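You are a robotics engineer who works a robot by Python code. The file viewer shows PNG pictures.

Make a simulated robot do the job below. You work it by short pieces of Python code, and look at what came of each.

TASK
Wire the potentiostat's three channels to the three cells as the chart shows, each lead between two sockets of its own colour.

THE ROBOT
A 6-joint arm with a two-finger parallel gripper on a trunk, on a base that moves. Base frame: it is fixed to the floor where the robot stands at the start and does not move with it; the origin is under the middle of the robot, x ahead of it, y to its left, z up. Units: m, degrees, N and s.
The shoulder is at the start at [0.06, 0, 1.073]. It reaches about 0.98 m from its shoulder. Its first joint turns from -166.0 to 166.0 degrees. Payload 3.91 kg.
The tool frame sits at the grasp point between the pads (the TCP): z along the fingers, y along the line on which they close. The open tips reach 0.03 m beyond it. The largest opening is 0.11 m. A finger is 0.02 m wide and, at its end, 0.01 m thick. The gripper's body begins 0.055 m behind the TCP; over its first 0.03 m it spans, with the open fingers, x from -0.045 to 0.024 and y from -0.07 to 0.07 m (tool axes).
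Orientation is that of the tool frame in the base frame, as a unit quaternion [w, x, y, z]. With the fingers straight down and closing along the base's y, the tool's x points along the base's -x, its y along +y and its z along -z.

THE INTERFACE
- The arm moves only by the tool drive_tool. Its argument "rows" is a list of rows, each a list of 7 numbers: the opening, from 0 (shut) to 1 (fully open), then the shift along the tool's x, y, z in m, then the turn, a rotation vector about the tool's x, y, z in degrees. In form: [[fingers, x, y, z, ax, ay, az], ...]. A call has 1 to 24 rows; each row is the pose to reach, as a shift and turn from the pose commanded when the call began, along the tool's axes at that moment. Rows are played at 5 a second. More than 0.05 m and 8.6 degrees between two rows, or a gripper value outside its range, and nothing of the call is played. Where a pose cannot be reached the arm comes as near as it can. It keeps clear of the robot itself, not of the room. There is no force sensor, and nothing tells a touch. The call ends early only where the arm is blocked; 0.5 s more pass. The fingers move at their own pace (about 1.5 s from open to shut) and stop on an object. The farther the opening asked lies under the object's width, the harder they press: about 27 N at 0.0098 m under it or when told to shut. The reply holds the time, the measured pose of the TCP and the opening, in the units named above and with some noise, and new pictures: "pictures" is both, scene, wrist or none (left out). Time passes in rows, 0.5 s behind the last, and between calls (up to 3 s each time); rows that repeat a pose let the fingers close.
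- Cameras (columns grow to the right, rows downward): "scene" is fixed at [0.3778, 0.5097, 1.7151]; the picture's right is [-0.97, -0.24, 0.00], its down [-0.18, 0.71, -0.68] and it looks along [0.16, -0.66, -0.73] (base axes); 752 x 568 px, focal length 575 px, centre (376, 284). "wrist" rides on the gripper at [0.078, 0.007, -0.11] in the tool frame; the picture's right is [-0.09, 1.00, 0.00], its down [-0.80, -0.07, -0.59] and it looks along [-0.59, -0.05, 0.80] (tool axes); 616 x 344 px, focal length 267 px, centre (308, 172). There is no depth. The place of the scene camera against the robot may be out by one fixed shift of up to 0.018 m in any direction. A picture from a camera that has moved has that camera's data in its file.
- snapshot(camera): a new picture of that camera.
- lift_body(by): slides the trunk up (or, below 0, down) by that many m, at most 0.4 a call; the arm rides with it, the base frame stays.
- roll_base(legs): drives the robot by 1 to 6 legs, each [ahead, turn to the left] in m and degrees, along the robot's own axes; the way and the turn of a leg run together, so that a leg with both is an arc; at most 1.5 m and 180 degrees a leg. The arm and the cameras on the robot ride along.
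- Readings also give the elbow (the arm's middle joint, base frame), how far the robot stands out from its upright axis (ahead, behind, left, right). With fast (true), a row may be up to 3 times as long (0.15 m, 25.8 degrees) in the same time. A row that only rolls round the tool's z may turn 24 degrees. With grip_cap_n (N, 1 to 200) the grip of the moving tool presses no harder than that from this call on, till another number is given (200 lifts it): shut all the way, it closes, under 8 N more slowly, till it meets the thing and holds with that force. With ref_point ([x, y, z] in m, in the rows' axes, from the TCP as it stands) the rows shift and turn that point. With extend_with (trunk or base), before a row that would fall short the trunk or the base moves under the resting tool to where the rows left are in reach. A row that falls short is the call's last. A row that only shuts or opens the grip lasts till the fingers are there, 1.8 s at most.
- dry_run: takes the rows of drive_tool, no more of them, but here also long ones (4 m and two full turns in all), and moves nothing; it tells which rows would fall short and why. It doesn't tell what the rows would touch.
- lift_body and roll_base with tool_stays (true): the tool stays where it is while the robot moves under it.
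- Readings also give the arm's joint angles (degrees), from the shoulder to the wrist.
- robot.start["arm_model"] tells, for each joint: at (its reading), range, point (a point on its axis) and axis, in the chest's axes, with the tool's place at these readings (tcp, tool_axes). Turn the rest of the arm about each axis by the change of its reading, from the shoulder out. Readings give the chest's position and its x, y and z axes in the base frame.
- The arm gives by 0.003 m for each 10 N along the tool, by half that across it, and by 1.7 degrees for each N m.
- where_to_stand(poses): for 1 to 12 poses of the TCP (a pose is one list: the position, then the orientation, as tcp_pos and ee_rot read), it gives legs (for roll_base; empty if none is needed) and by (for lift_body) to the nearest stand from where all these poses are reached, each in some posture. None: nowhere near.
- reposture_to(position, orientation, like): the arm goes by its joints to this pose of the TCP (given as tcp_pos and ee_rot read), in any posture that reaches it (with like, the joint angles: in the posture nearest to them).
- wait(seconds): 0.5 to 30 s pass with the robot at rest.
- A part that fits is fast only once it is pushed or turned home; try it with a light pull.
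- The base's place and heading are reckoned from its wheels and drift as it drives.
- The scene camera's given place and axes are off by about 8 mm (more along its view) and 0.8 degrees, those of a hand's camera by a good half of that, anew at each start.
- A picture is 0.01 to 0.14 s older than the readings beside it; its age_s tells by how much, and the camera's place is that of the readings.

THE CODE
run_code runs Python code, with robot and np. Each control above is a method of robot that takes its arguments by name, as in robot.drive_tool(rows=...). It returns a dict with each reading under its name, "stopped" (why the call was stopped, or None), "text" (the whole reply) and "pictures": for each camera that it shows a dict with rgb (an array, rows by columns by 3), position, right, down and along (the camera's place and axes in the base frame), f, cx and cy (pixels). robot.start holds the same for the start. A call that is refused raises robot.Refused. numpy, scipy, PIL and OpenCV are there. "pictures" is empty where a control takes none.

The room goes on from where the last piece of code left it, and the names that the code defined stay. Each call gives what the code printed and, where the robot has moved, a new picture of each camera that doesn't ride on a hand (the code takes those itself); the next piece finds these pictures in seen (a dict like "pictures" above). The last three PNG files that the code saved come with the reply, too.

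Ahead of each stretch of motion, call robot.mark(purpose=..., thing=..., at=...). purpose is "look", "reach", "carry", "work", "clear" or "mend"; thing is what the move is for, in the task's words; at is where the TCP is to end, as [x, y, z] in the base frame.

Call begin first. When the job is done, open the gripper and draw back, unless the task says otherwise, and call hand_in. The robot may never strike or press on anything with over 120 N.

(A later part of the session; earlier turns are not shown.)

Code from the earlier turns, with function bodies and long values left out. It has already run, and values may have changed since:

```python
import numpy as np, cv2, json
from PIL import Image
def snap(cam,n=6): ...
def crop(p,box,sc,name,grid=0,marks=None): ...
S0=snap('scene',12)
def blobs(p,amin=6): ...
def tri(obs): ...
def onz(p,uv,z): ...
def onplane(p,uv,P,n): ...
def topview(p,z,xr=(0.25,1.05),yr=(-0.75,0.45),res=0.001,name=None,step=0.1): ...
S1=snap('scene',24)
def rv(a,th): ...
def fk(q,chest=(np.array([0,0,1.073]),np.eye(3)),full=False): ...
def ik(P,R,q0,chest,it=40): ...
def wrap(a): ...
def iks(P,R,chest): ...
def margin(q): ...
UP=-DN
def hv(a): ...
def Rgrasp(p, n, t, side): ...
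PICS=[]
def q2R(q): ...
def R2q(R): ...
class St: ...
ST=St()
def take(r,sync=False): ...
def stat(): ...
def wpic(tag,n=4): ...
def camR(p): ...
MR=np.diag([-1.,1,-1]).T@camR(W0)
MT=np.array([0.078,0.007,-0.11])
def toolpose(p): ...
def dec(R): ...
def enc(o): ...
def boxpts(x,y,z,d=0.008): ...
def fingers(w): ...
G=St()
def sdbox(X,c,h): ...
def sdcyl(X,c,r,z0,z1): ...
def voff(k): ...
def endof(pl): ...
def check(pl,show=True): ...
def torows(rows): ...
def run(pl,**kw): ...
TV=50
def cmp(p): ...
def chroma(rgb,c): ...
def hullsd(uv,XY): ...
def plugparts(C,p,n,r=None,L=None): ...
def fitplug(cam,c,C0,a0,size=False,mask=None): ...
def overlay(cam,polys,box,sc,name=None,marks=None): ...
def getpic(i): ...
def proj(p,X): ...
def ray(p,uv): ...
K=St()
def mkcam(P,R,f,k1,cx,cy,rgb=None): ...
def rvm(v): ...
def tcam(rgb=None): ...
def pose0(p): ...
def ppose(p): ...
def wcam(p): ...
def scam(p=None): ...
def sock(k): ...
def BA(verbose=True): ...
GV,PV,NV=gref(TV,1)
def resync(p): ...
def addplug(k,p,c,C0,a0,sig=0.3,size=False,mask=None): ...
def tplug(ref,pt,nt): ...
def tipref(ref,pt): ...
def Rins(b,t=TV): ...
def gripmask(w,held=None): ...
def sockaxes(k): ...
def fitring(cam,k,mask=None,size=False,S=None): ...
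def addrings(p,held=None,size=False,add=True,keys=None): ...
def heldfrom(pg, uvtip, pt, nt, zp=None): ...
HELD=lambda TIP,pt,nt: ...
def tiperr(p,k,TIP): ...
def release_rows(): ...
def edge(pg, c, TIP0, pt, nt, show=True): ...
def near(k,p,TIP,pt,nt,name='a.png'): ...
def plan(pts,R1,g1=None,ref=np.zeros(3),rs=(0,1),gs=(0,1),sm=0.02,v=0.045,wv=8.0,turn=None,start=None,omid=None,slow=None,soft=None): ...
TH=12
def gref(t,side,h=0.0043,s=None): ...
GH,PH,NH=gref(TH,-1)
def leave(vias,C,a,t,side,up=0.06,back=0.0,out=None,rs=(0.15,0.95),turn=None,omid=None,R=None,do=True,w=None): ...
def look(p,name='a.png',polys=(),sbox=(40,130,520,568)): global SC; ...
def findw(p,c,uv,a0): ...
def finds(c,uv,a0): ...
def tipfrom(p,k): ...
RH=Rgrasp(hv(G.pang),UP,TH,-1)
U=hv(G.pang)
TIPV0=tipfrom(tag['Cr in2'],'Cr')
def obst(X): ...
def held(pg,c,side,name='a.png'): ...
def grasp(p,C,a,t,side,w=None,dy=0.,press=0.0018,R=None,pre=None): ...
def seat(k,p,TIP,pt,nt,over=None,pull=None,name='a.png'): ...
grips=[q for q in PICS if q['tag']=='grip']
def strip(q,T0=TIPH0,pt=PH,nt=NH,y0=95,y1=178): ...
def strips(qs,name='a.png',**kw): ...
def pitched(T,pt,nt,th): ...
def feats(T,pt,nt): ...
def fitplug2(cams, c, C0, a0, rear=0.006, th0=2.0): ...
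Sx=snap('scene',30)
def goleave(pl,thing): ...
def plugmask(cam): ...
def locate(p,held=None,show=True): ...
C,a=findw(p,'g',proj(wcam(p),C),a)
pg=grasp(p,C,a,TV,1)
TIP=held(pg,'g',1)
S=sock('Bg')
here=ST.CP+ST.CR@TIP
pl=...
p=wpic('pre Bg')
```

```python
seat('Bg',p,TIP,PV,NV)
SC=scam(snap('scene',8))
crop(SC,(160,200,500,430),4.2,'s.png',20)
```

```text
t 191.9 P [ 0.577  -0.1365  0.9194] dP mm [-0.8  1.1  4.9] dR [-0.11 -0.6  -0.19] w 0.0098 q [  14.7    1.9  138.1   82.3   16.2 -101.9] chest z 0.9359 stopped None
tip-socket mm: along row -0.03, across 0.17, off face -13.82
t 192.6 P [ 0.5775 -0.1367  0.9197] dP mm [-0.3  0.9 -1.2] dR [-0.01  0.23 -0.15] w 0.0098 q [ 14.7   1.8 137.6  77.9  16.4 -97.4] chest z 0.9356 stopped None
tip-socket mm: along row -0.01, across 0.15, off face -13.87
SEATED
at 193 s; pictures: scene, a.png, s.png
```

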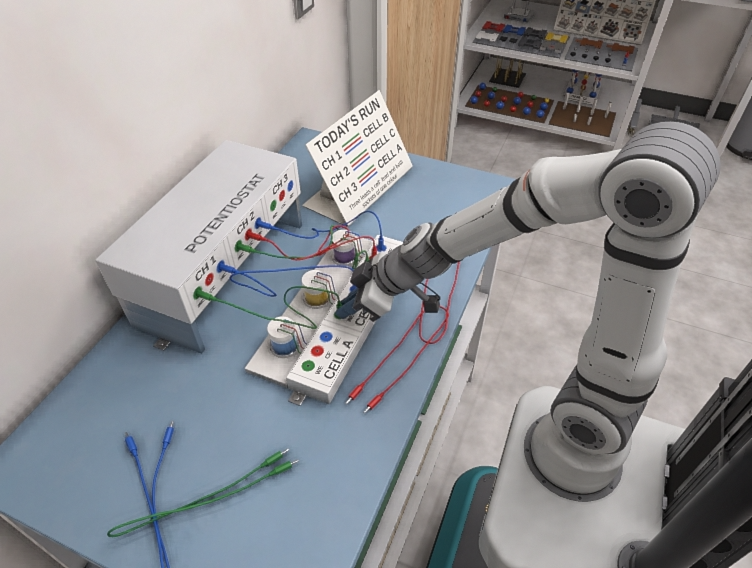

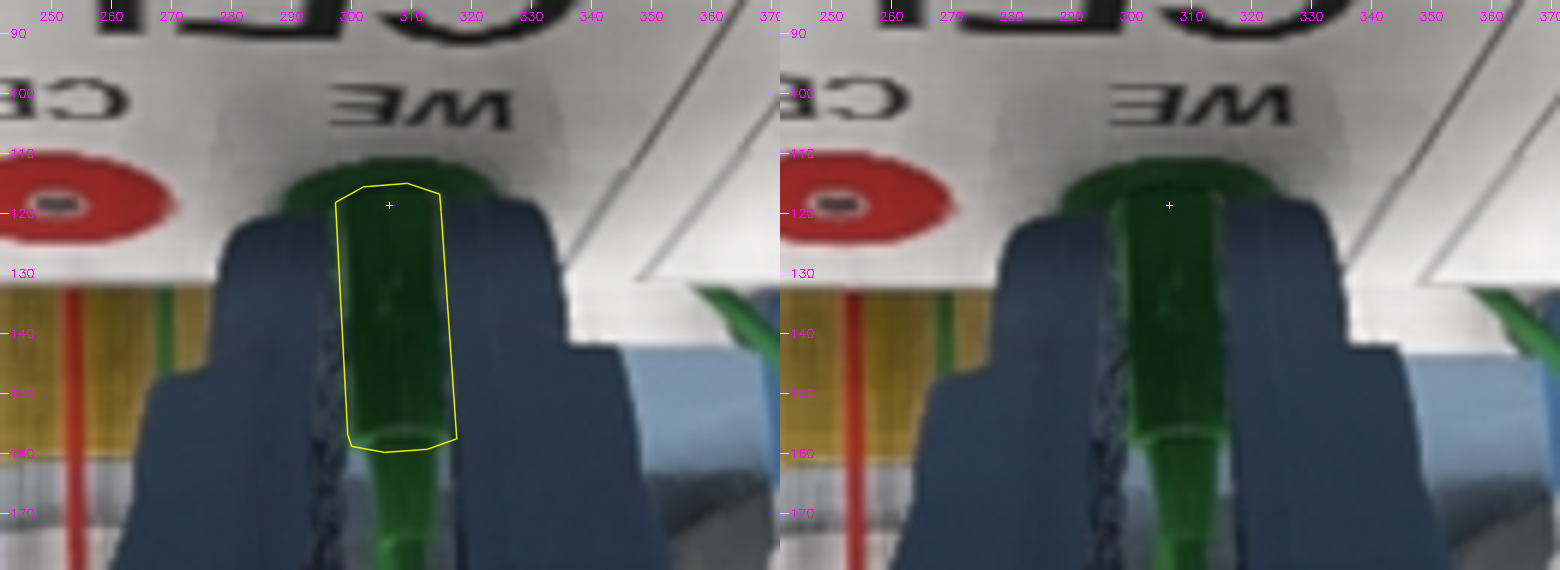

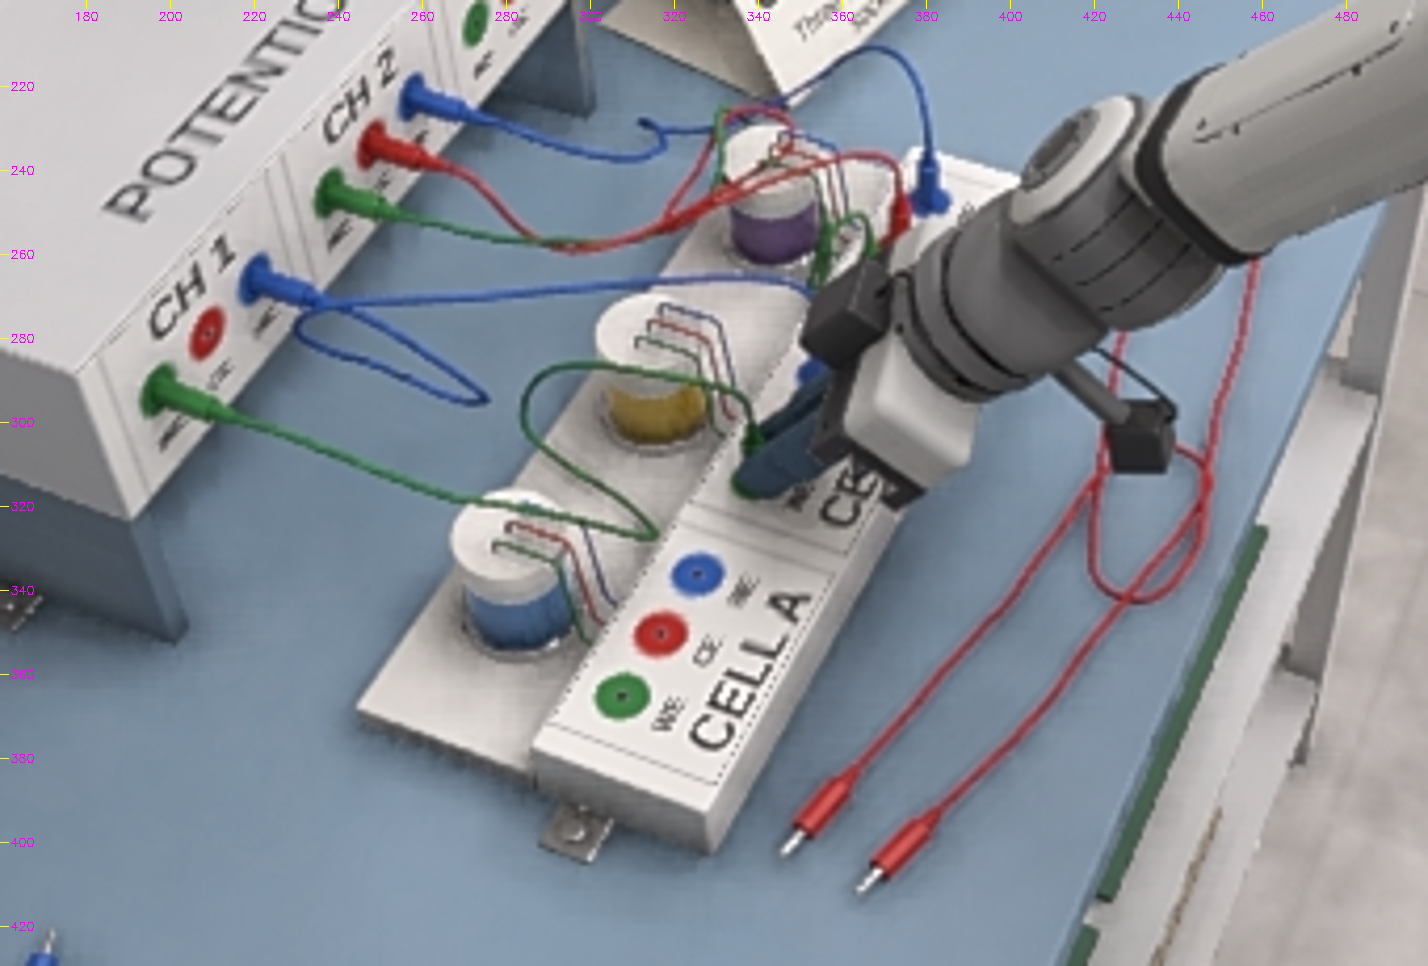

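```python
X=onz(SC,(433,323),0.852);print(X)
c=[]
for q in PICS:
    cam=wcam(q);d=X-cam['position']
    if d@cam['along']<0.03: continue
    uv=proj(cam,X)
    if 0<uv[0]<616 and 0<uv[1]<215: c.append((np.linalg.norm(d),q['i'],q['tag'],np.round(uv)))
for x in sorted(c,key=lambda x:x[0]): print(x)
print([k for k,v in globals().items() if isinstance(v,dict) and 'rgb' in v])
```

```text
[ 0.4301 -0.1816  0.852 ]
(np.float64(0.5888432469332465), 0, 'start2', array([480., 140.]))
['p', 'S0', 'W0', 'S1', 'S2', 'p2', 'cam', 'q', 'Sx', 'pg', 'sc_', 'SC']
at 193 s; pictures: none, as the robot has not moved
```

```python
box=(410,292,460,350)
ims=[crop(q,box,10,None,10) for q in (S0,S1,Sx)]
Image.fromarray(np.hstack(ims)).save('a.png')
q=PICS[0];crop(q,(430,100,530,180),12,'b.png',10)
```

```text
at 193 s; pictures: a.png, b.png
```

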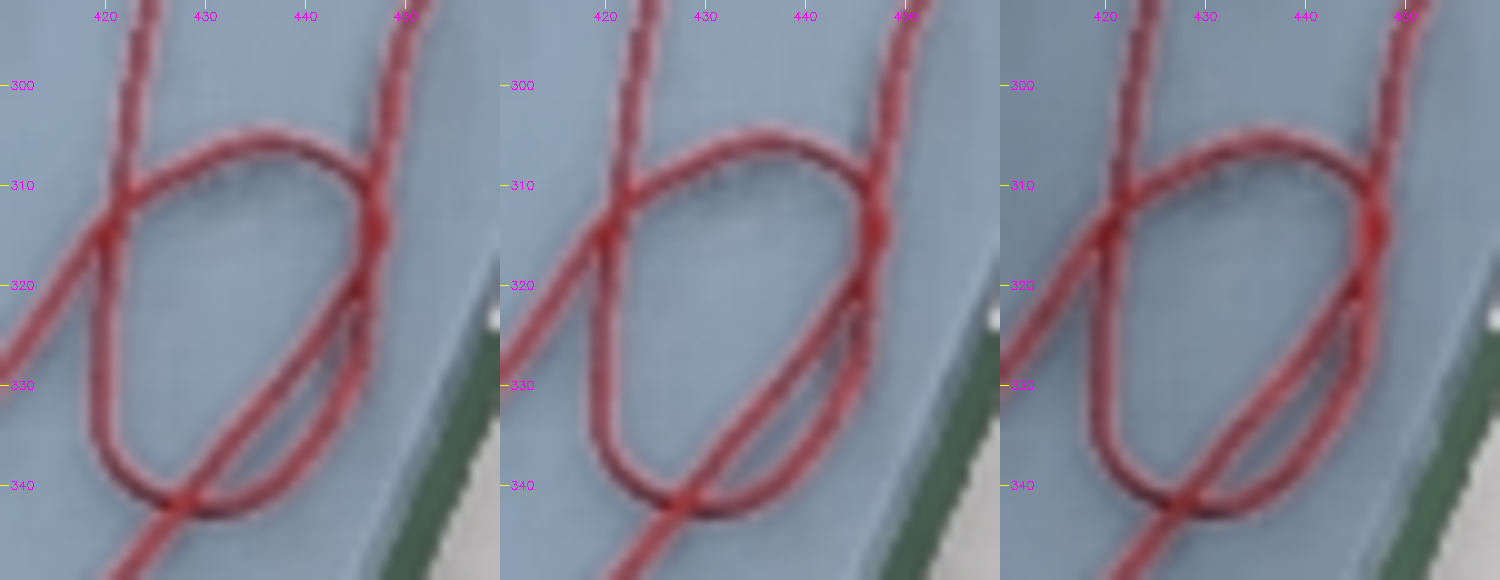

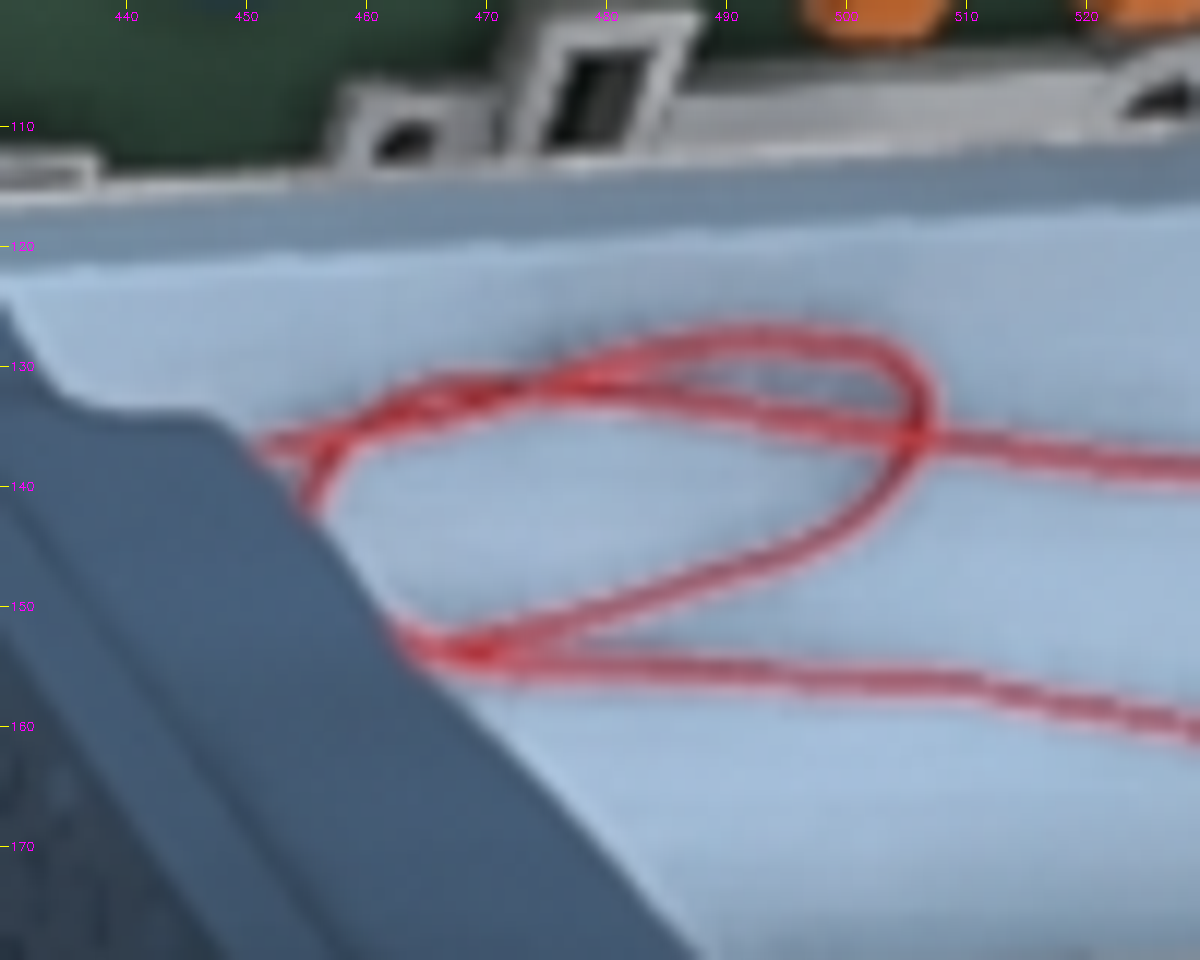

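```python
Ca,aa=finds('r',(355.5,391),67);Cb_,ab=finds('r',(373.8,402),62)
XS=[onz(SC,u,0.853) for u in ((421,313),(446,310),(446,319),(428,342))];print(np.round(XS,3))
print('corner',onz(SC,(518,181),0.85),'edge',onz(SC,(487,240),0.85),onz(SC,(451,330),0.85))
for az,t,P in ((60,12,(0.44,-0.16,0.95)),(60,12,(0.45,-0.15,0.97)),(60,5,(0.45,-0.16,0.95)),(45,5,(0.46,-0.16,0.96)),(67,12,(0.47,-0.16,0.96)),(67,5,(0.47,-0.16,0.96))):
    R=Rgrasp(hv(az),UP,t,-1);P=np.array(P);q,e=ik(P,R,np.array([10,0,130,0,40,-40.]),ST.chest)
    cam=mkcam(P+R@(MT+K.mt),R@rvm(K.mr)@MR,K.f,K.k1,308.,172.,None)
    print(az,t,P,np.round(q),round(margin(q)),np.round(proj(cam,np.array(XS))).tolist(),round(np.linalg.norm(cam['position']-XS[1]),3))
```

```text
scene [0.5343 0.0003 0.8554] 66.8 0.963
scene [0.4986 0.0114 0.8554] 62.0 0.957
[[ 0.457 -0.2    0.853]
 [ 0.411 -0.218  0.853]
 [ 0.407 -0.196  0.853]
 [ 0.432 -0.134  0.853]]
corner [ 0.302  -0.6672  0.85  ] edge [ 0.3537 -0.4394  0.85  ] [ 0.3945 -0.1742  0.85  ]
60 12 [ 0.44 -0.16  0.95] [  26.   -5.  131.   15.   56. -103.] 16 [[251.0, 37.0], [287.0, -38.0], [314.0, -5.0], [331.0, 88.0]] 0.195
60 12 [ 0.45 -0.15  0.97] [  23.   -6.  129.   14.   59. -100.] 18 [[255.0, 4.0], [291.0, -76.0], [317.0, -41.0], [334.0, 59.0]] 0.213
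60 5 [ 0.45 -0.16  0.95] [ 21.  -5. 130.   6.  55. -93.] 17 [[266.0, 44.0], [304.0, -28.0], [327.0, 3.0], [342.0, 95.0]] 0.204
45 5 [ 0.46 -0.16  0.96] [ 20.  -5. 128.   6.  55. -77.] 19 [[268.0, 41.0], [285.0, -39.0], [315.0, -16.0], [353.0, 72.0]] 0.214
67 12 [ 0.47 -0.16  0.96] [  23.   -2.  126.   14.   59. -106.] 21 [[294.0, 1.0], [348.0, -75.0], [367.0, -35.0], [362.0, 67.0]] 0.204
67 5 [ 0.47 -0.16  0.96] [ 19.  -3. 126.   6.  57. -98.] 21 [[296.0, 21.0], [346.0, -48.0], [363.0, -12.0], [361.0, 83.0]] 0.215
at 193 s; pictures: none, as the robot has not moved
```

```python
for az,t,P in ((60,5,(0.425,-0.20,0.94)),(60,0,(0.425,-0.195,0.94)),(60,-8,(0.43,-0.185,0.94)),(60,0,(0.43,-0.2,0.93)),(67,0,(0.44,-0.2,0.93)),(50,0,(0.42,-0.195,0.93))):
    R=Rgrasp(hv(az),UP,t,-1);P=np.array(P);q,e=ik(P,R,np.array([10,0,130,0,40,-40.]),ST.chest)
    cam=mkcam(P+R@(MT+K.mt),R@rvm(K.mr)@MR,K.f,K.k1,308.,172.,None)
    print(az,t,P,np.round(q),round(margin(q)),np.round(proj(cam,np.array(XS))).tolist(),round(np.linalg.norm(cam['position']-XS[1]),3))
print(ST.CP,ST.q)
```

```text
60 5 [ 0.425 -0.2    0.94 ] [  29.   -4.  131.    6.   54. -101.] 16 [[274.0, 110.0], [307.0, 57.0], [328.0, 80.0], [342.0, 149.0]] 0.204
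60 0 [ 0.425 -0.195  0.94 ] [ 25.  -4. 131.   0.  53. -94.] 16 [[271.0, 115.0], [304.0, 61.0], [325.0, 84.0], [339.0, 155.0]] 0.207
60 -8 [ 0.43  -0.185  0.94 ] [ 18.  -4. 132. -10.  54. -81.] 15 [[271.0, 116.0], [304.0, 62.0], [324.0, 85.0], [339.0, 160.0]] 0.212
60 0 [ 0.43 -0.2   0.93] [ 25.  -2. 131.   0.  51. -94.] 16 [[279.0, 122.0], [314.0, 67.0], [335.0, 90.0], [348.0, 163.0]] 0.198
67 0 [ 0.44 -0.2   0.93] [  24.   -1.  130.    0.   51. -100.] 17 [[288.0, 113.0], [332.0, 61.0], [349.0, 88.0], [351.0, 162.0]] 0.197
50 0 [ 0.42  -0.195  0.93 ] [ 25.  -4. 133.   0.  51. -84.] 14 [[270.0, 130.0], [292.0, 71.0], [318.0, 90.0], [347.0, 160.0]] 0.199
[ 0.5778 -0.1376  0.9209] [ 14.7   1.8 137.6  77.9  16.4 -97.4]
at 193 s; pictures: none, as the robot has not moved
```

```python
R=Rgrasp(hv(60),UP,0,-1);P=np.array([0.425,-0.195,0.94]);ref=gref(0,-1)[0]
pl=leave([],P+R@ref,60,0,-1,up=0,w=0.07,rs=(0.25,1.0),out=-ST.CR[:,2]*0.07+UP*0.005)
for r in pl['rows']: print(np.round(r[0],3),round(r[2],3))
assert pl['m']>3
```

```text
rows 12 turn 0 margin 8 err 0.0000 min|j6| 18 dq [2, 5, 1, 16, 4, 10] qend [25, -4, 131, 0, 53, -94] close: {'f:panel': 21, 'f:plugs': 9}
[ 0.567 -0.138  0.935] 0.236
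[ 0.548 -0.139  0.958] 0.236
[ 0.532 -0.142  0.972] 0.236
[ 0.519 -0.147  0.974] 0.258
[ 0.507 -0.153  0.971] 0.317
[ 0.496 -0.159  0.967] 0.372
[ 0.485 -0.164  0.964] 0.426
[ 0.474 -0.17   0.96 ] 0.48
[ 0.463 -0.176  0.955] 0.536
[ 0.45  -0.182  0.95 ] 0.597
[ 0.435 -0.19   0.944] 0.636
[ 0.425 -0.195  0.94 ] 0.636
at 193 s; pictures: none, as the robot has not moved
```

```python
robot.mark(purpose='clear',thing=ST.thing,at=pl['rows'][2][0].tolist())
run(release_rows()+pl['rows'][:3])
robot.mark(purpose='look',thing='crossing of the two red leads',at=P.tolist())
run(pl['rows'][3:]);p=wpic('red crossing',12);pX=p
crop(p,(220,0,420,215),5.5,'a.png',20)
crop(p,(0,0,616,240),2.3,'b.png',20)
```

```text
t 194.1 P [ 0.5314 -0.1408  0.9723] dP mm [-0.1  1.4  0.5] dR [-0.02 -0.24 -0.14] w 0.026 q [ 18.3  -9.2 137.4  43.2  25.  -69.7] chest z 0.9359 stopped None
t 196.2 P [ 0.4235 -0.196   0.9411] dP mm [-1.5 -1.   1.1] dR [ 0.06 -0.1   0.  ] w 0.0701 q [ 25.   -4.6 131.4   0.   53.  -93.9] chest z 0.9359 stopped None
at 196 s; pictures: scene, a.png, b.png
```

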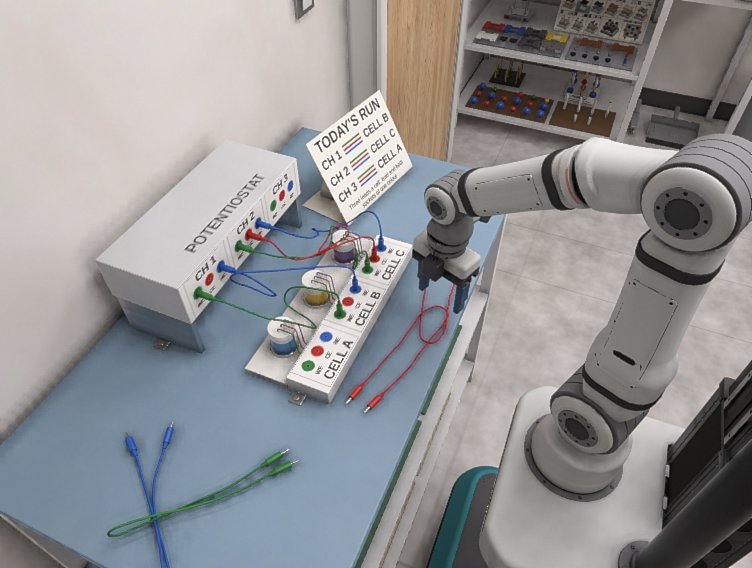

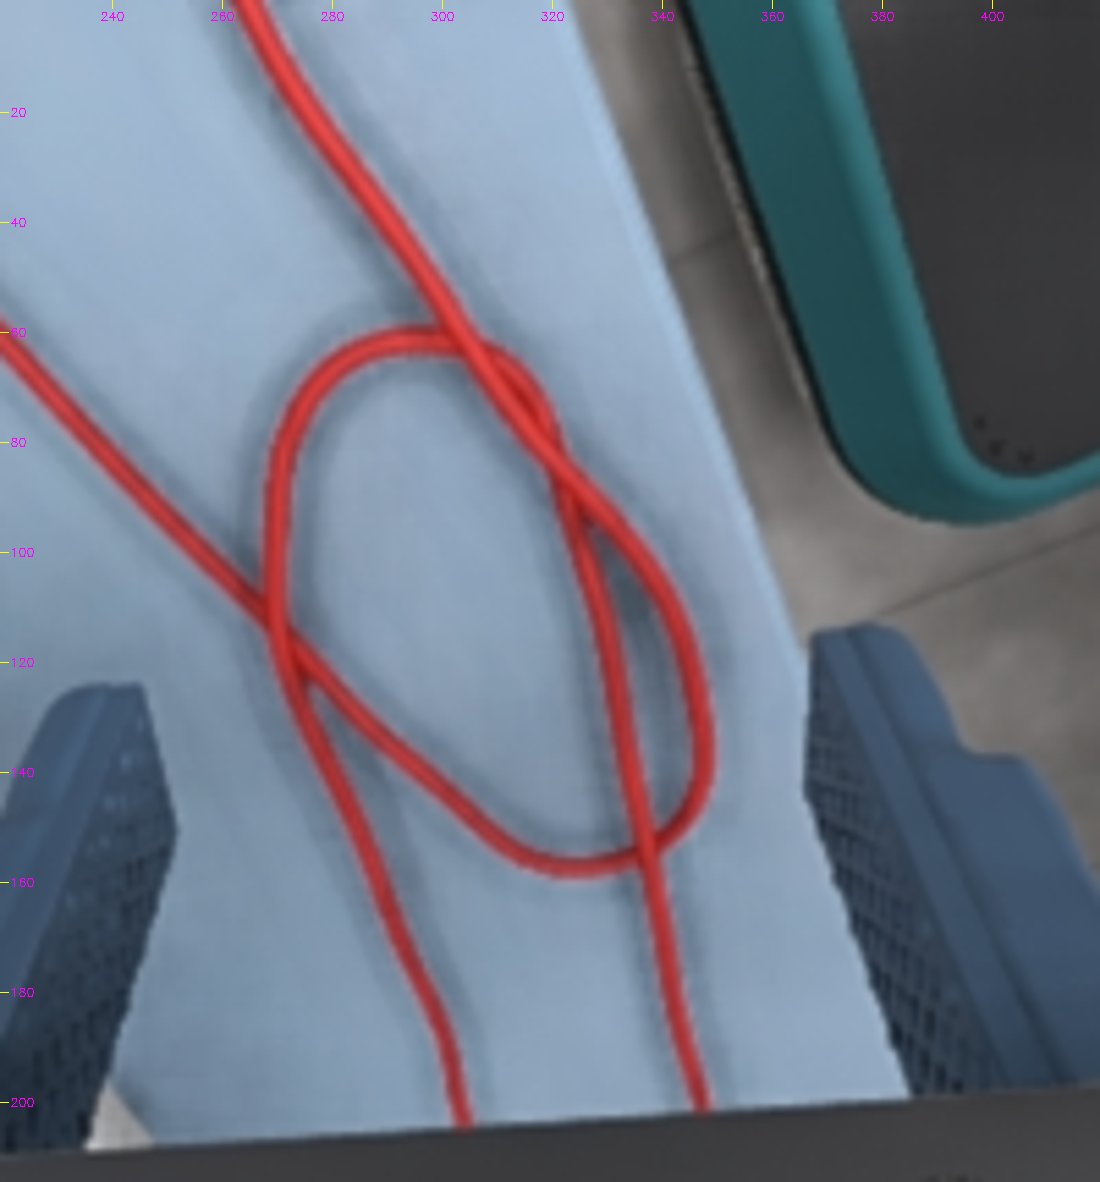

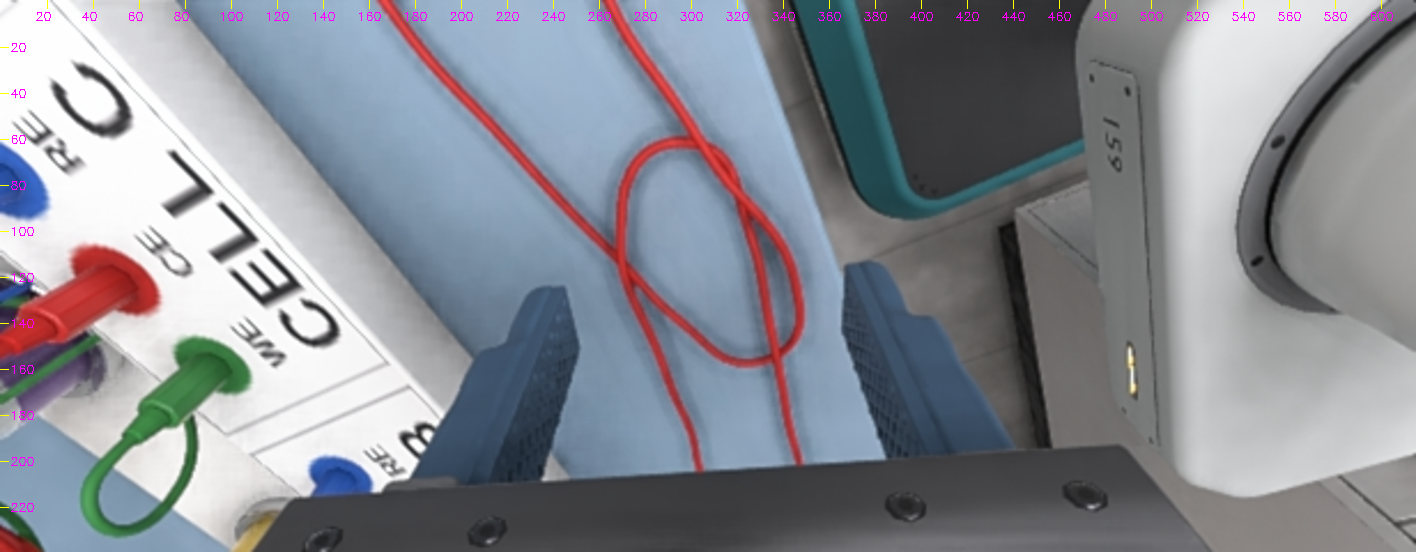

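```python
ims=[]
for c in ((270,116),(305,63),(323,86),(338,154)):
    g=p['rgb'][c[1]-14:c[1]+15,c[0]-14:c[0]+15]
    r=np.clip((g[...,0]-150)*3+40,0,255)
    a_=cv2.resize(np.clip(g,0,255).astype(np.uint8),(380,380),interpolation=cv2.INTER_CUBIC)
    b_=cv2.resize(np.stack([r]*3,-1).astype(np.uint8),(380,380),interpolation=cv2.INTER_CUBIC)
    ims.append(np.vstack([a_,b_]))
Image.fromarray(np.hstack(ims)).save('a.png')
```

```text
at 196 s; pictures: a.png
```

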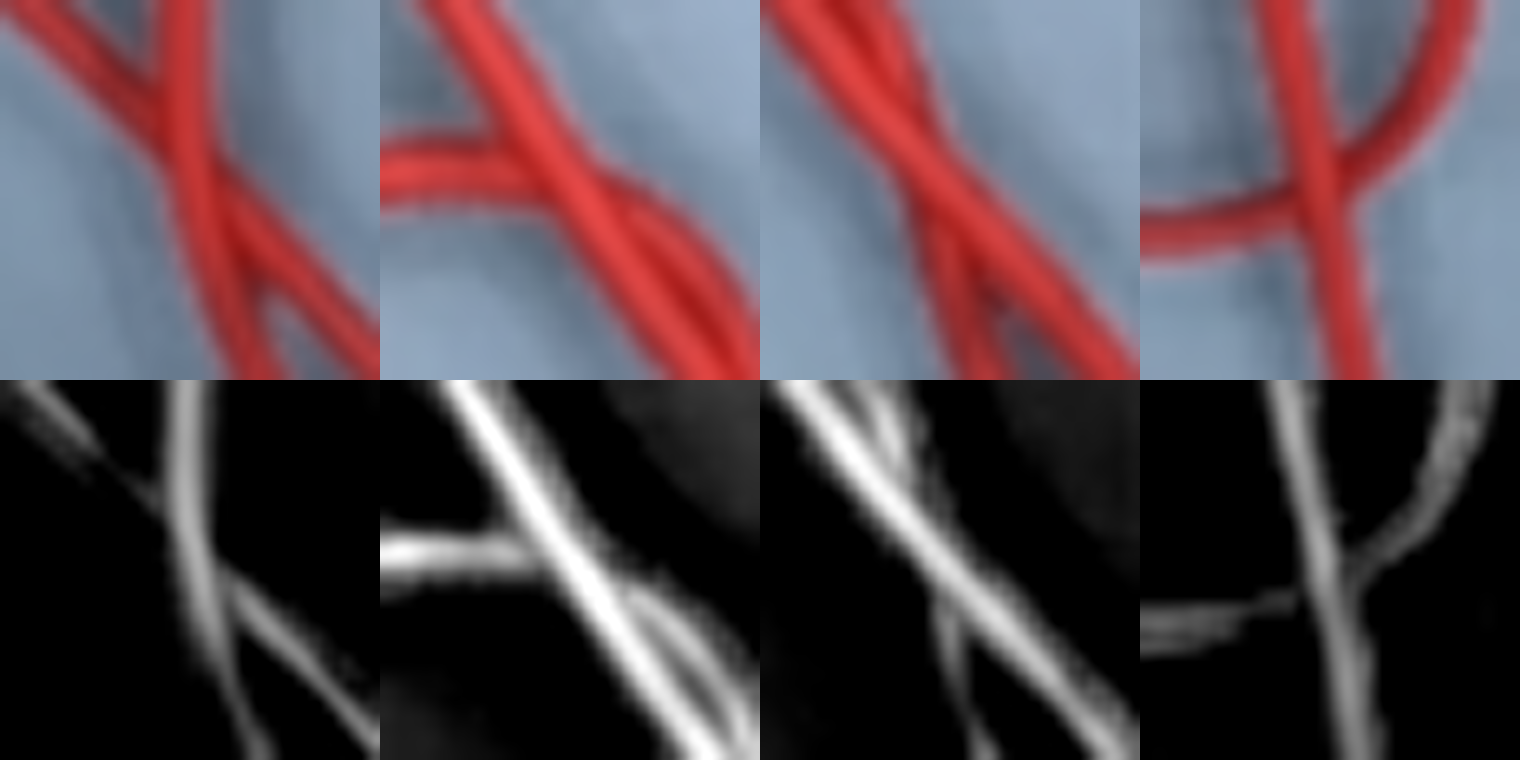

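```python
def test(C,az,t,side,q0):
    R=Rgrasp(hv(az),UP,t,side);ref=gref(t,side)[0];P=C-R@ref
    q,e=ik(P,R,np.array(q0,float),ST.chest)
    res=check(dict(rows=[(P,R,0.2)],Q=np.array([q]),q0=q),False)
    print(np.round(C,3),az,t,side,np.round(q).astype(int),'m %.0f e %.4f'%(margin(q),e),{k:int(round(v*1000)) for k,v in res.items() if v<0.025 and k!='f:table'})
for az in (50,62,75,90,105): test(Cb_,az,TV,1,[20,10,135,60,70,30])
test(Ca,67,TV,1,[20,10,135,60,70,30])
test(Ca,67,TH,-1,ST.q);test(Cb_,62,TH,-1,ST.q)
Cc,ac=np.array([0.442,-0.385,K.zp]),-102;Cd,ad=np.array([0.404,-0.390,K.zp]),-89
for C_,a_ in ((Cc,ac),(Cd,ad)):
    test(C_,a_,TV,1,[40,10,130,-60,50,-60]);test(C_,a_,TH,-1,[40,10,130,0,50,40])
```

```text
[0.499 0.011 0.855] 50 50 1 [ 17   5 151  83  48  32] m -4 e 0.0000 {}
[0.499 0.011 0.855] 62 50 1 [ 18   9 145  71  54  33] m 2 e 0.0000 {}
[0.499 0.011 0.855] 75 50 1 [ 17  13 139  60  60  32] m 8 e 0.0000 {'b:panel': 23}
[0.499 0.011 0.855] 90 50 1 [ 15  17 132  50  67  31] m 15 e 0.0000 {'b:panel': 8}
[0.499 0.011 0.855] 105 50 1 [ 12  21 125  41  73  28] m 22 e 0.0000 {'f:panel': 21, 'b:panel': 6}
[0.534 0.    0.855] 67 50 1 [ 17  14 137  66  57  35] m 10 e 0.0000 {'f:panel': 6, 'b:panel': 7}
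[0.534 0.    0.855] 67 12 -1 [ -4   7 131  18  40 -85] m 16 e 0.0000 {'f:panel': 3}
[0.499 0.011 0.855] 62 12 -1 [ -6   2 137  18  38 -79] m 10 e 0.0000 {}
[ 0.442 -0.385  0.855] -102 50 1 [ 22  18 131 -81  47 -42] m 16 e 0.0000 {'b:panel': 7}
[ 0.442 -0.385  0.855] -102 12 -1 [ 38  16 118 -15  40  66] m 29 e 0.0000 {}
[ 0.404 -0.39   0.855] -89 50 1 [  30   11  141 -104   37  -36] m 6 e 0.0000 {}
[ 0.404 -0.39   0.855] -89 12 -1 [ 44  13 123 -12  36  46] m 24 e 0.0000 {}
at 196 s; pictures: none, as the robot has not moved
```

```python
ST.thing='red lead plug';C,a=Ca,aa
ref=gref(TH,-1)[0];R=Rgrasp(hv(a),UP,TH,-1)
pl=plan([C+UP*0.045-hv(a)*0.01+R[:,1]*0.002],R,0.019/0.11,ref=ref,gs=(0,0.8),v=0.04);check(pl)
robot.mark(purpose='reach',thing=ST.thing,at=(C-R@ref).tolist())
run(pl);p=wpic('pre red a')
C,a=findw(p,'r',proj(wcam(p),C),a)
look(p,'a.png',plugparts(C,hv(a),UP)[:1])
```

```text
rows 7 turn 0 margin 16 err 0.0000 min|j6| 48 dq [5, 2, 1, 3, 1, 2] qend [-2, 2, 128, 16, 48, -84] close: {'f:panel': 20}
t 198.2 P [ 0.5244 -0.0142  0.9274] dP mm [-1.4  0.3 -0. ] dR [-0.13  0.08  0.04] w 0.0188 q [ -2.5   1.2 128.3  15.5  48.2 -83.3] chest z 0.9359 stopped None
wrist [0.5348 0.0009 0.8554] 67.7 0.979
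at 198 s; pictures: scene, a.png, s.png
```

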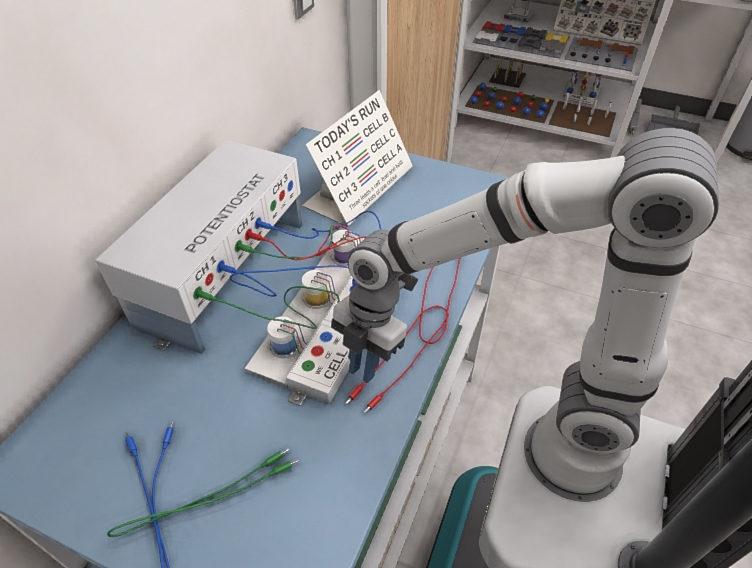

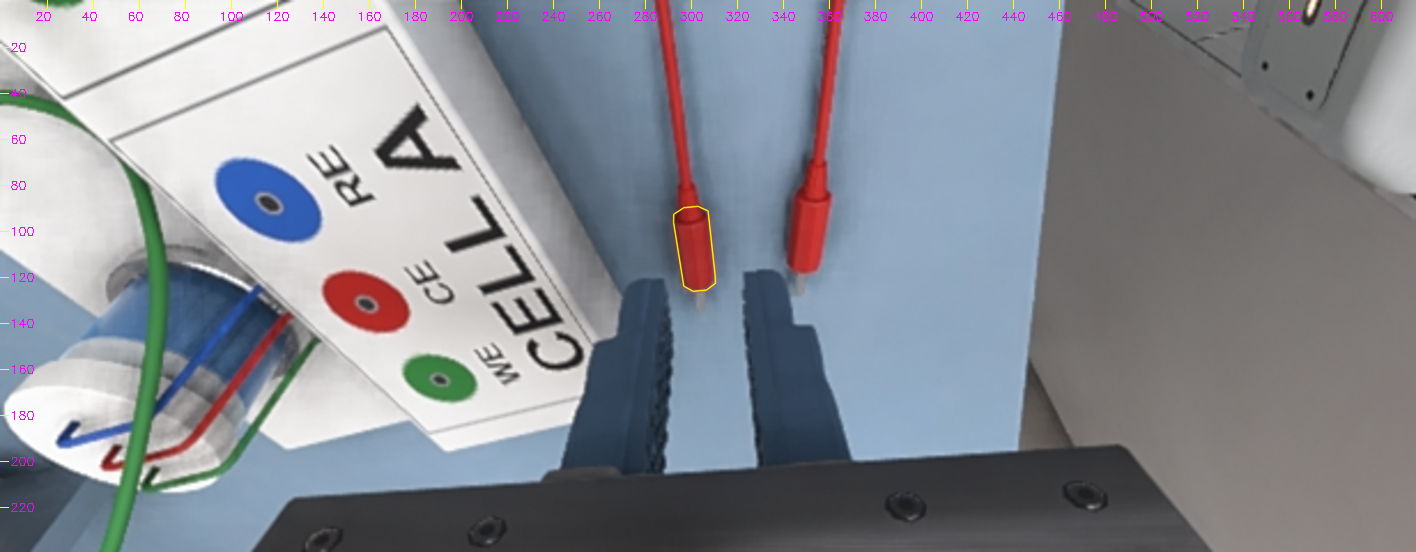

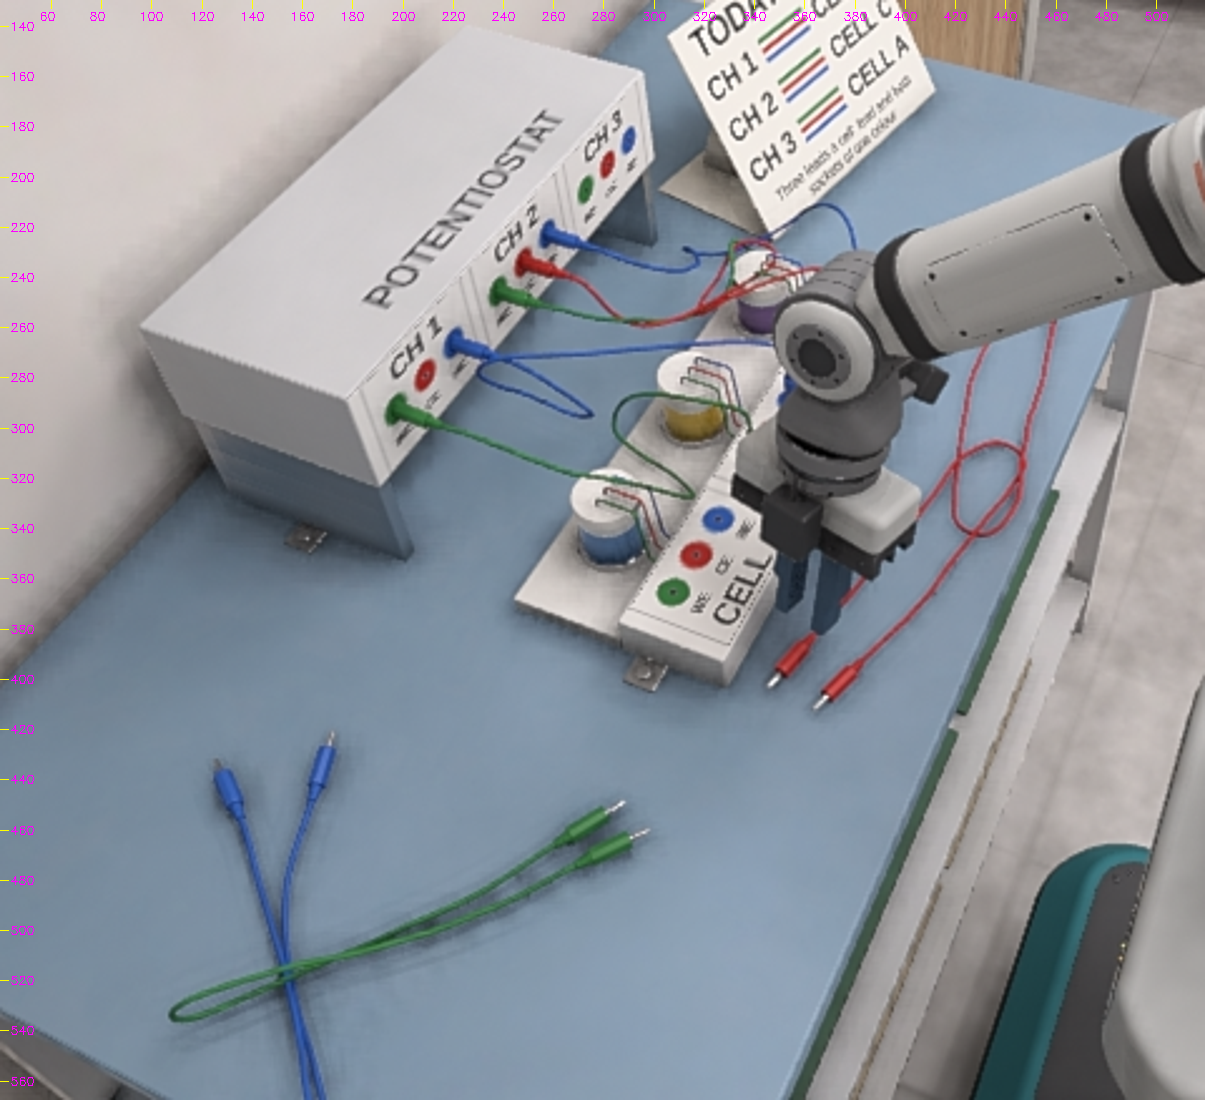

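```python
pg=grasp(p,C,a,TH,-1,dy=0.0007)
TIP=held(pg,'r',-1)
strips([grips[1],grips[2],pg],'b.png')
```

```text
rows 1 turn 0 margin 18 err 0.0000 min|j6| 44 dq [1, 4, 1, 1, 5, 1] qend [-4, 5, 129, 17, 44, -85] close: {'f:table': 19, 'f:panel': 8}
rows 3 turn 0 margin 17 err 0.0000 min|j6| 40 dq [0, 1, 1, 1, 2, 1] qend [-4, 7, 130, 18, 40, -86] close: {'f:table': -1, 'f:panel': 3}
t 199.8 P [ 0.5313 -0.0043  0.8803] dP mm [-2.   1.2 -0.1] dR [ 0.07 -0.1  -0.24] w 0.0099 q [ -4.1   6.8 130.6  17.9  40.4 -85.8] chest z 0.9359 stopped None
corner height over table mm -1.0
axial shift mm 0.5 w 0.0099
at 200 s; pictures: scene, a.png, b.png
```

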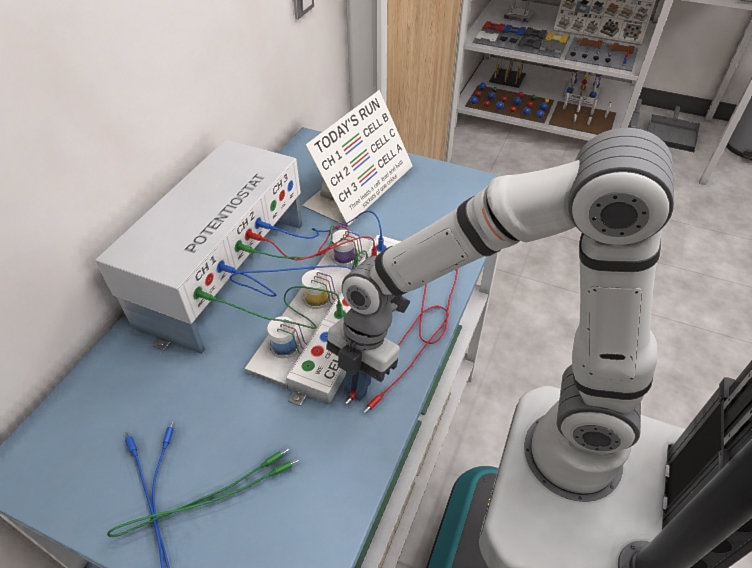

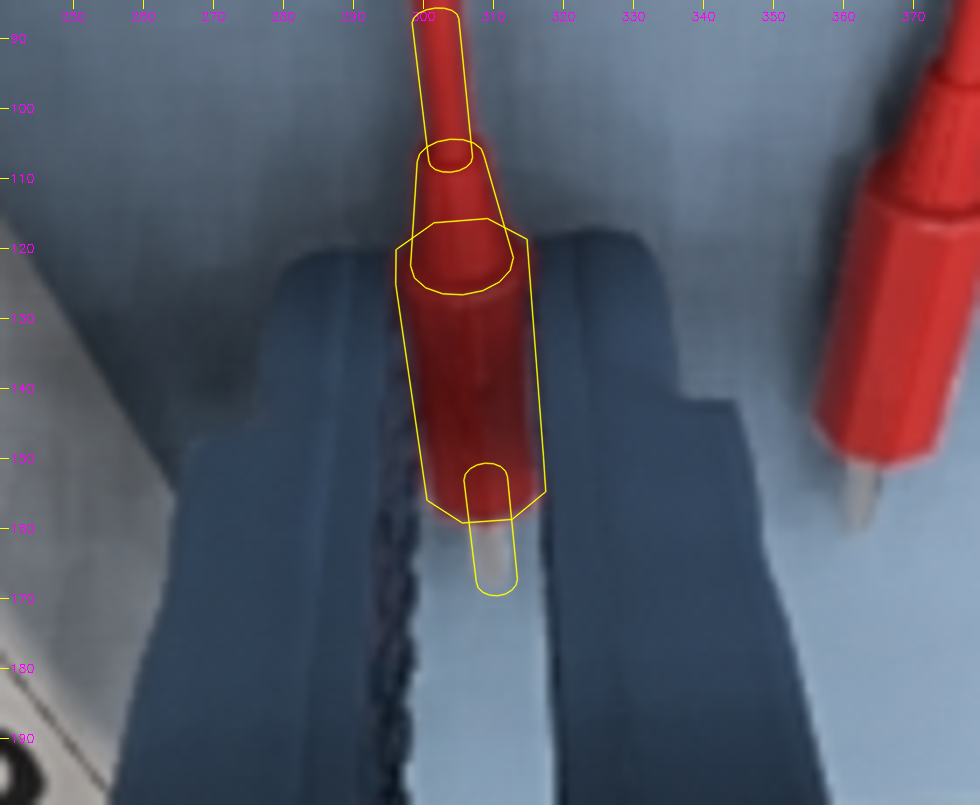

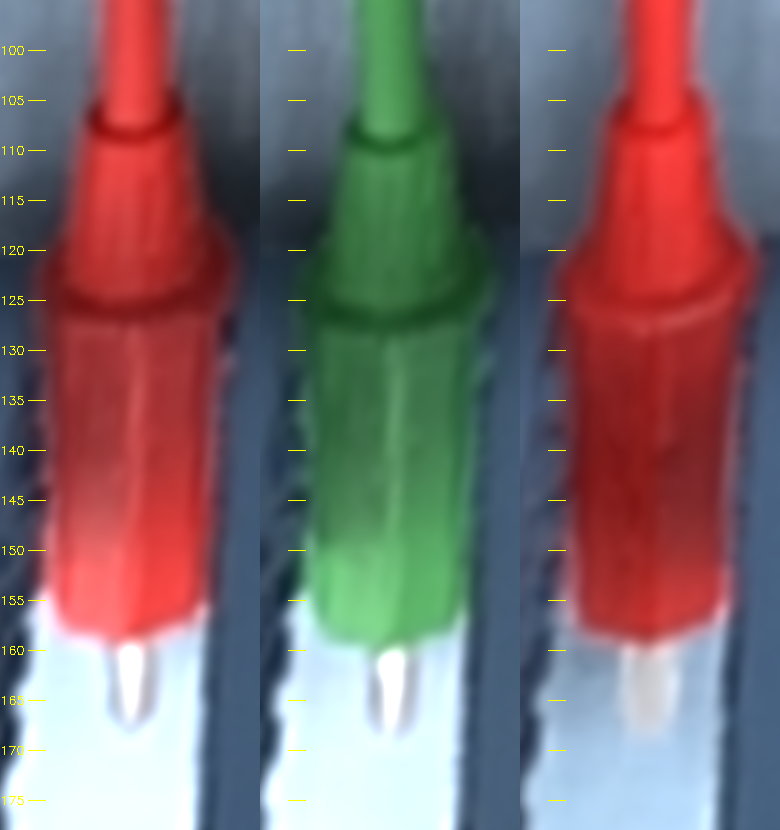

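```python
S=sock('1r');here=ST.CP+ST.CR@TIP;print(S,here)
pl=plan([here+UP*0.02+hv(90)*0.025,np.array([0.565,0.115,0.915]),np.array([0.63,0.09,1.06]),np.array([0.72,-0.03,1.09]),S-U*0.04+UP*0.045,S-U*0.03,S-U*0.005],RH,ref=TIP,rs=(0.15,0.8),sm=0.018,slow=0.008,soft=0.012,v=0.04);check(pl)
for r in pl['rows']: print(np.round(r[0]+r[1]@TIP,3),end=' ')
robot.mark(purpose='carry',thing='red lead plug to CH 1 CE socket',at=pl['rows'][-1][0].tolist())
run(pl);p=wpic('pre 1r');near('1r',p,TIP,PH,NH)
```

```text
[ 0.8125 -0.0824  0.9847] [0.5462 0.0259 0.8539]
rows 17 turn 0 margin 17 err 0.0000 min|j6| 41 dq [5, 4, 5, 3, 5, 12] qend [-4, 27, 79, -1, 62, 5] close: {'f:table': 9, 'f:pot': 23, 'f:panel': 14, 'f:plugs': 18}
[0.547 0.038 0.864] [0.549 0.059 0.879] [0.558 0.091 0.9  ] [0.572 0.111 0.93 ] [0.588 0.106 0.967] [0.603 0.1   1.   ] [0.617 0.095 1.031] [0.632 0.085 1.055] [0.65  0.064 1.066] [0.669 0.038 1.073] [0.69 0.01 1.08] [ 0.714 -0.021  1.085] [ 0.739 -0.046  1.068] [ 0.762 -0.066  1.041] [ 0.779 -0.076  1.007] [ 0.796 -0.08   0.987] [ 0.808 -0.081  0.985] t 203.8 P [ 0.7719 -0.077   1.0094] dP mm [-2.2 -1.4 -1.8] dR [-0.07  0.14 -0.08] w 0.0098 q [-3.5 26.9 79.1 -1.2 62.2  5.1] chest z 0.9359 stopped None
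pre 1r d [ 1.2 -0.1  0.6 -0.2 -0.   0.4] {'2g': [-0.0, -0.1], '2r': [-0.0, -0.1], '2b': [-0.1, -0.1], '3g': [0.0, 0.0]}
tip-socket mm: along row -1.40, across -1.63, off face 5.72
at 204 s; pictures: scene, a.png
```

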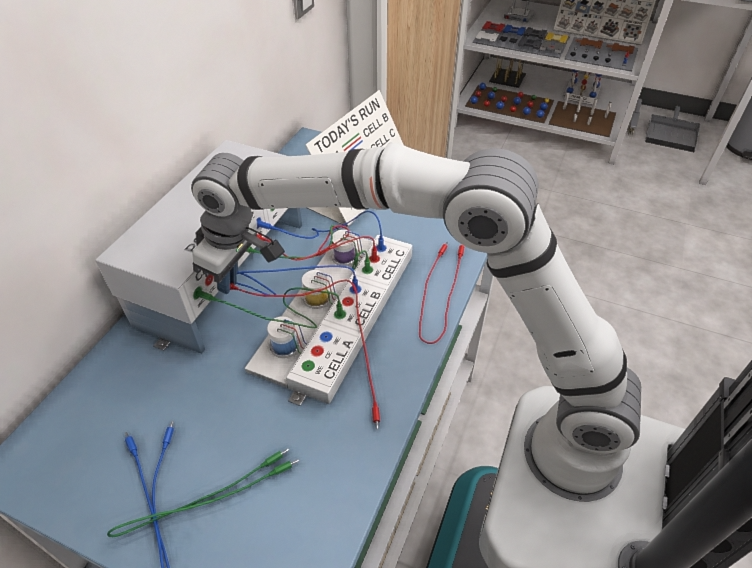

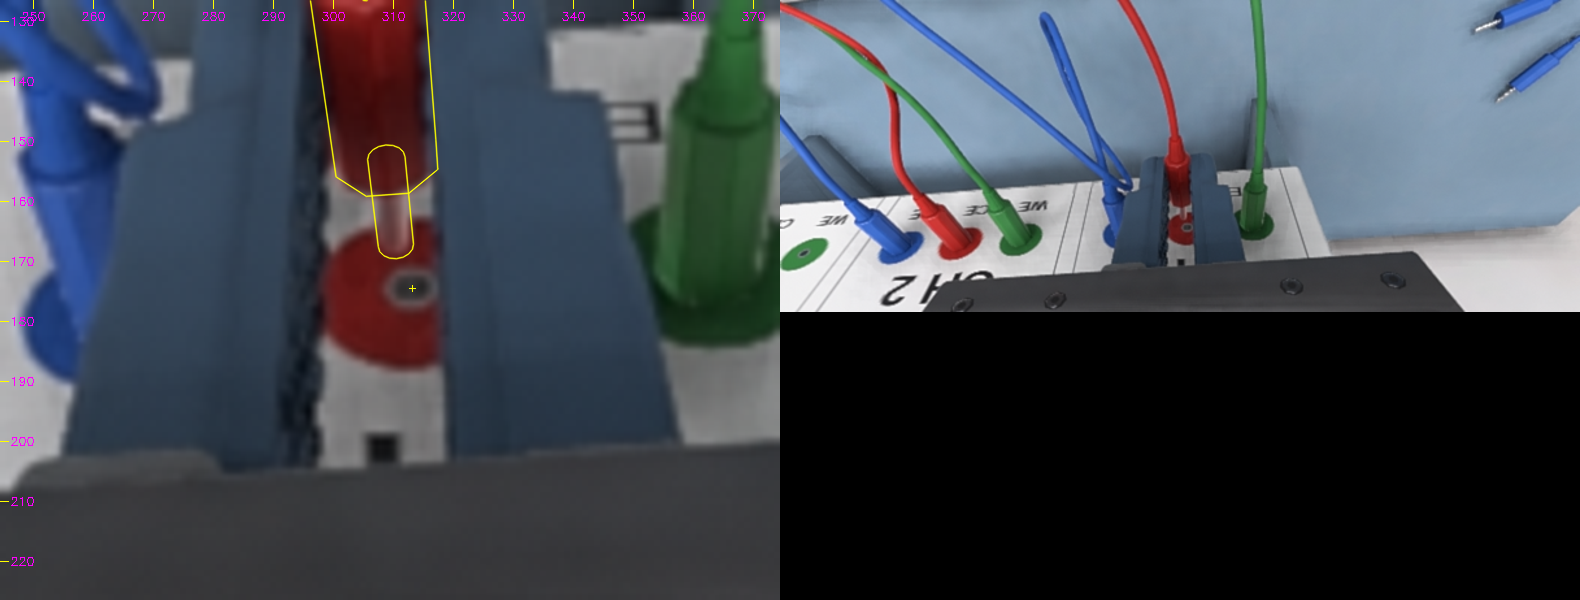

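```python
seat('1r',p,TIP,PH,NH)
SC=scam(snap('scene',10))
C,a=finds('r',(376,413),108)
crop(SC,(200,230,440,440),5.5,'s.png',20)
```

```text
t 205.8 P [ 0.7915 -0.0785  1.0114] dP mm [-5.1  1.   0.2] dR [-0.11  1.07 -0.09] w 0.0098 q [-3.6 30.7 72.6 -1.3 65.9  5.2] chest z 0.9361 stopped None
tip-socket mm: along row 0.20, across -0.11, off face -13.85
t 206.3 P [ 0.7911 -0.0785  1.011 ] dP mm [-0.3  0.1 -0.2] dR [-0.18  0.26 -0.1 ] w 0.0098 q [-3.6 30.  73.8 -1.3 64.5  5.2] chest z 0.9357 stopped None
tip-socket mm: along row 0.13, across -0.12, off face -13.84
SEATED
scene [0.4916 0.0332 0.8554] 108.3 0.951
at 206 s; pictures: scene, a.png, s.png
```

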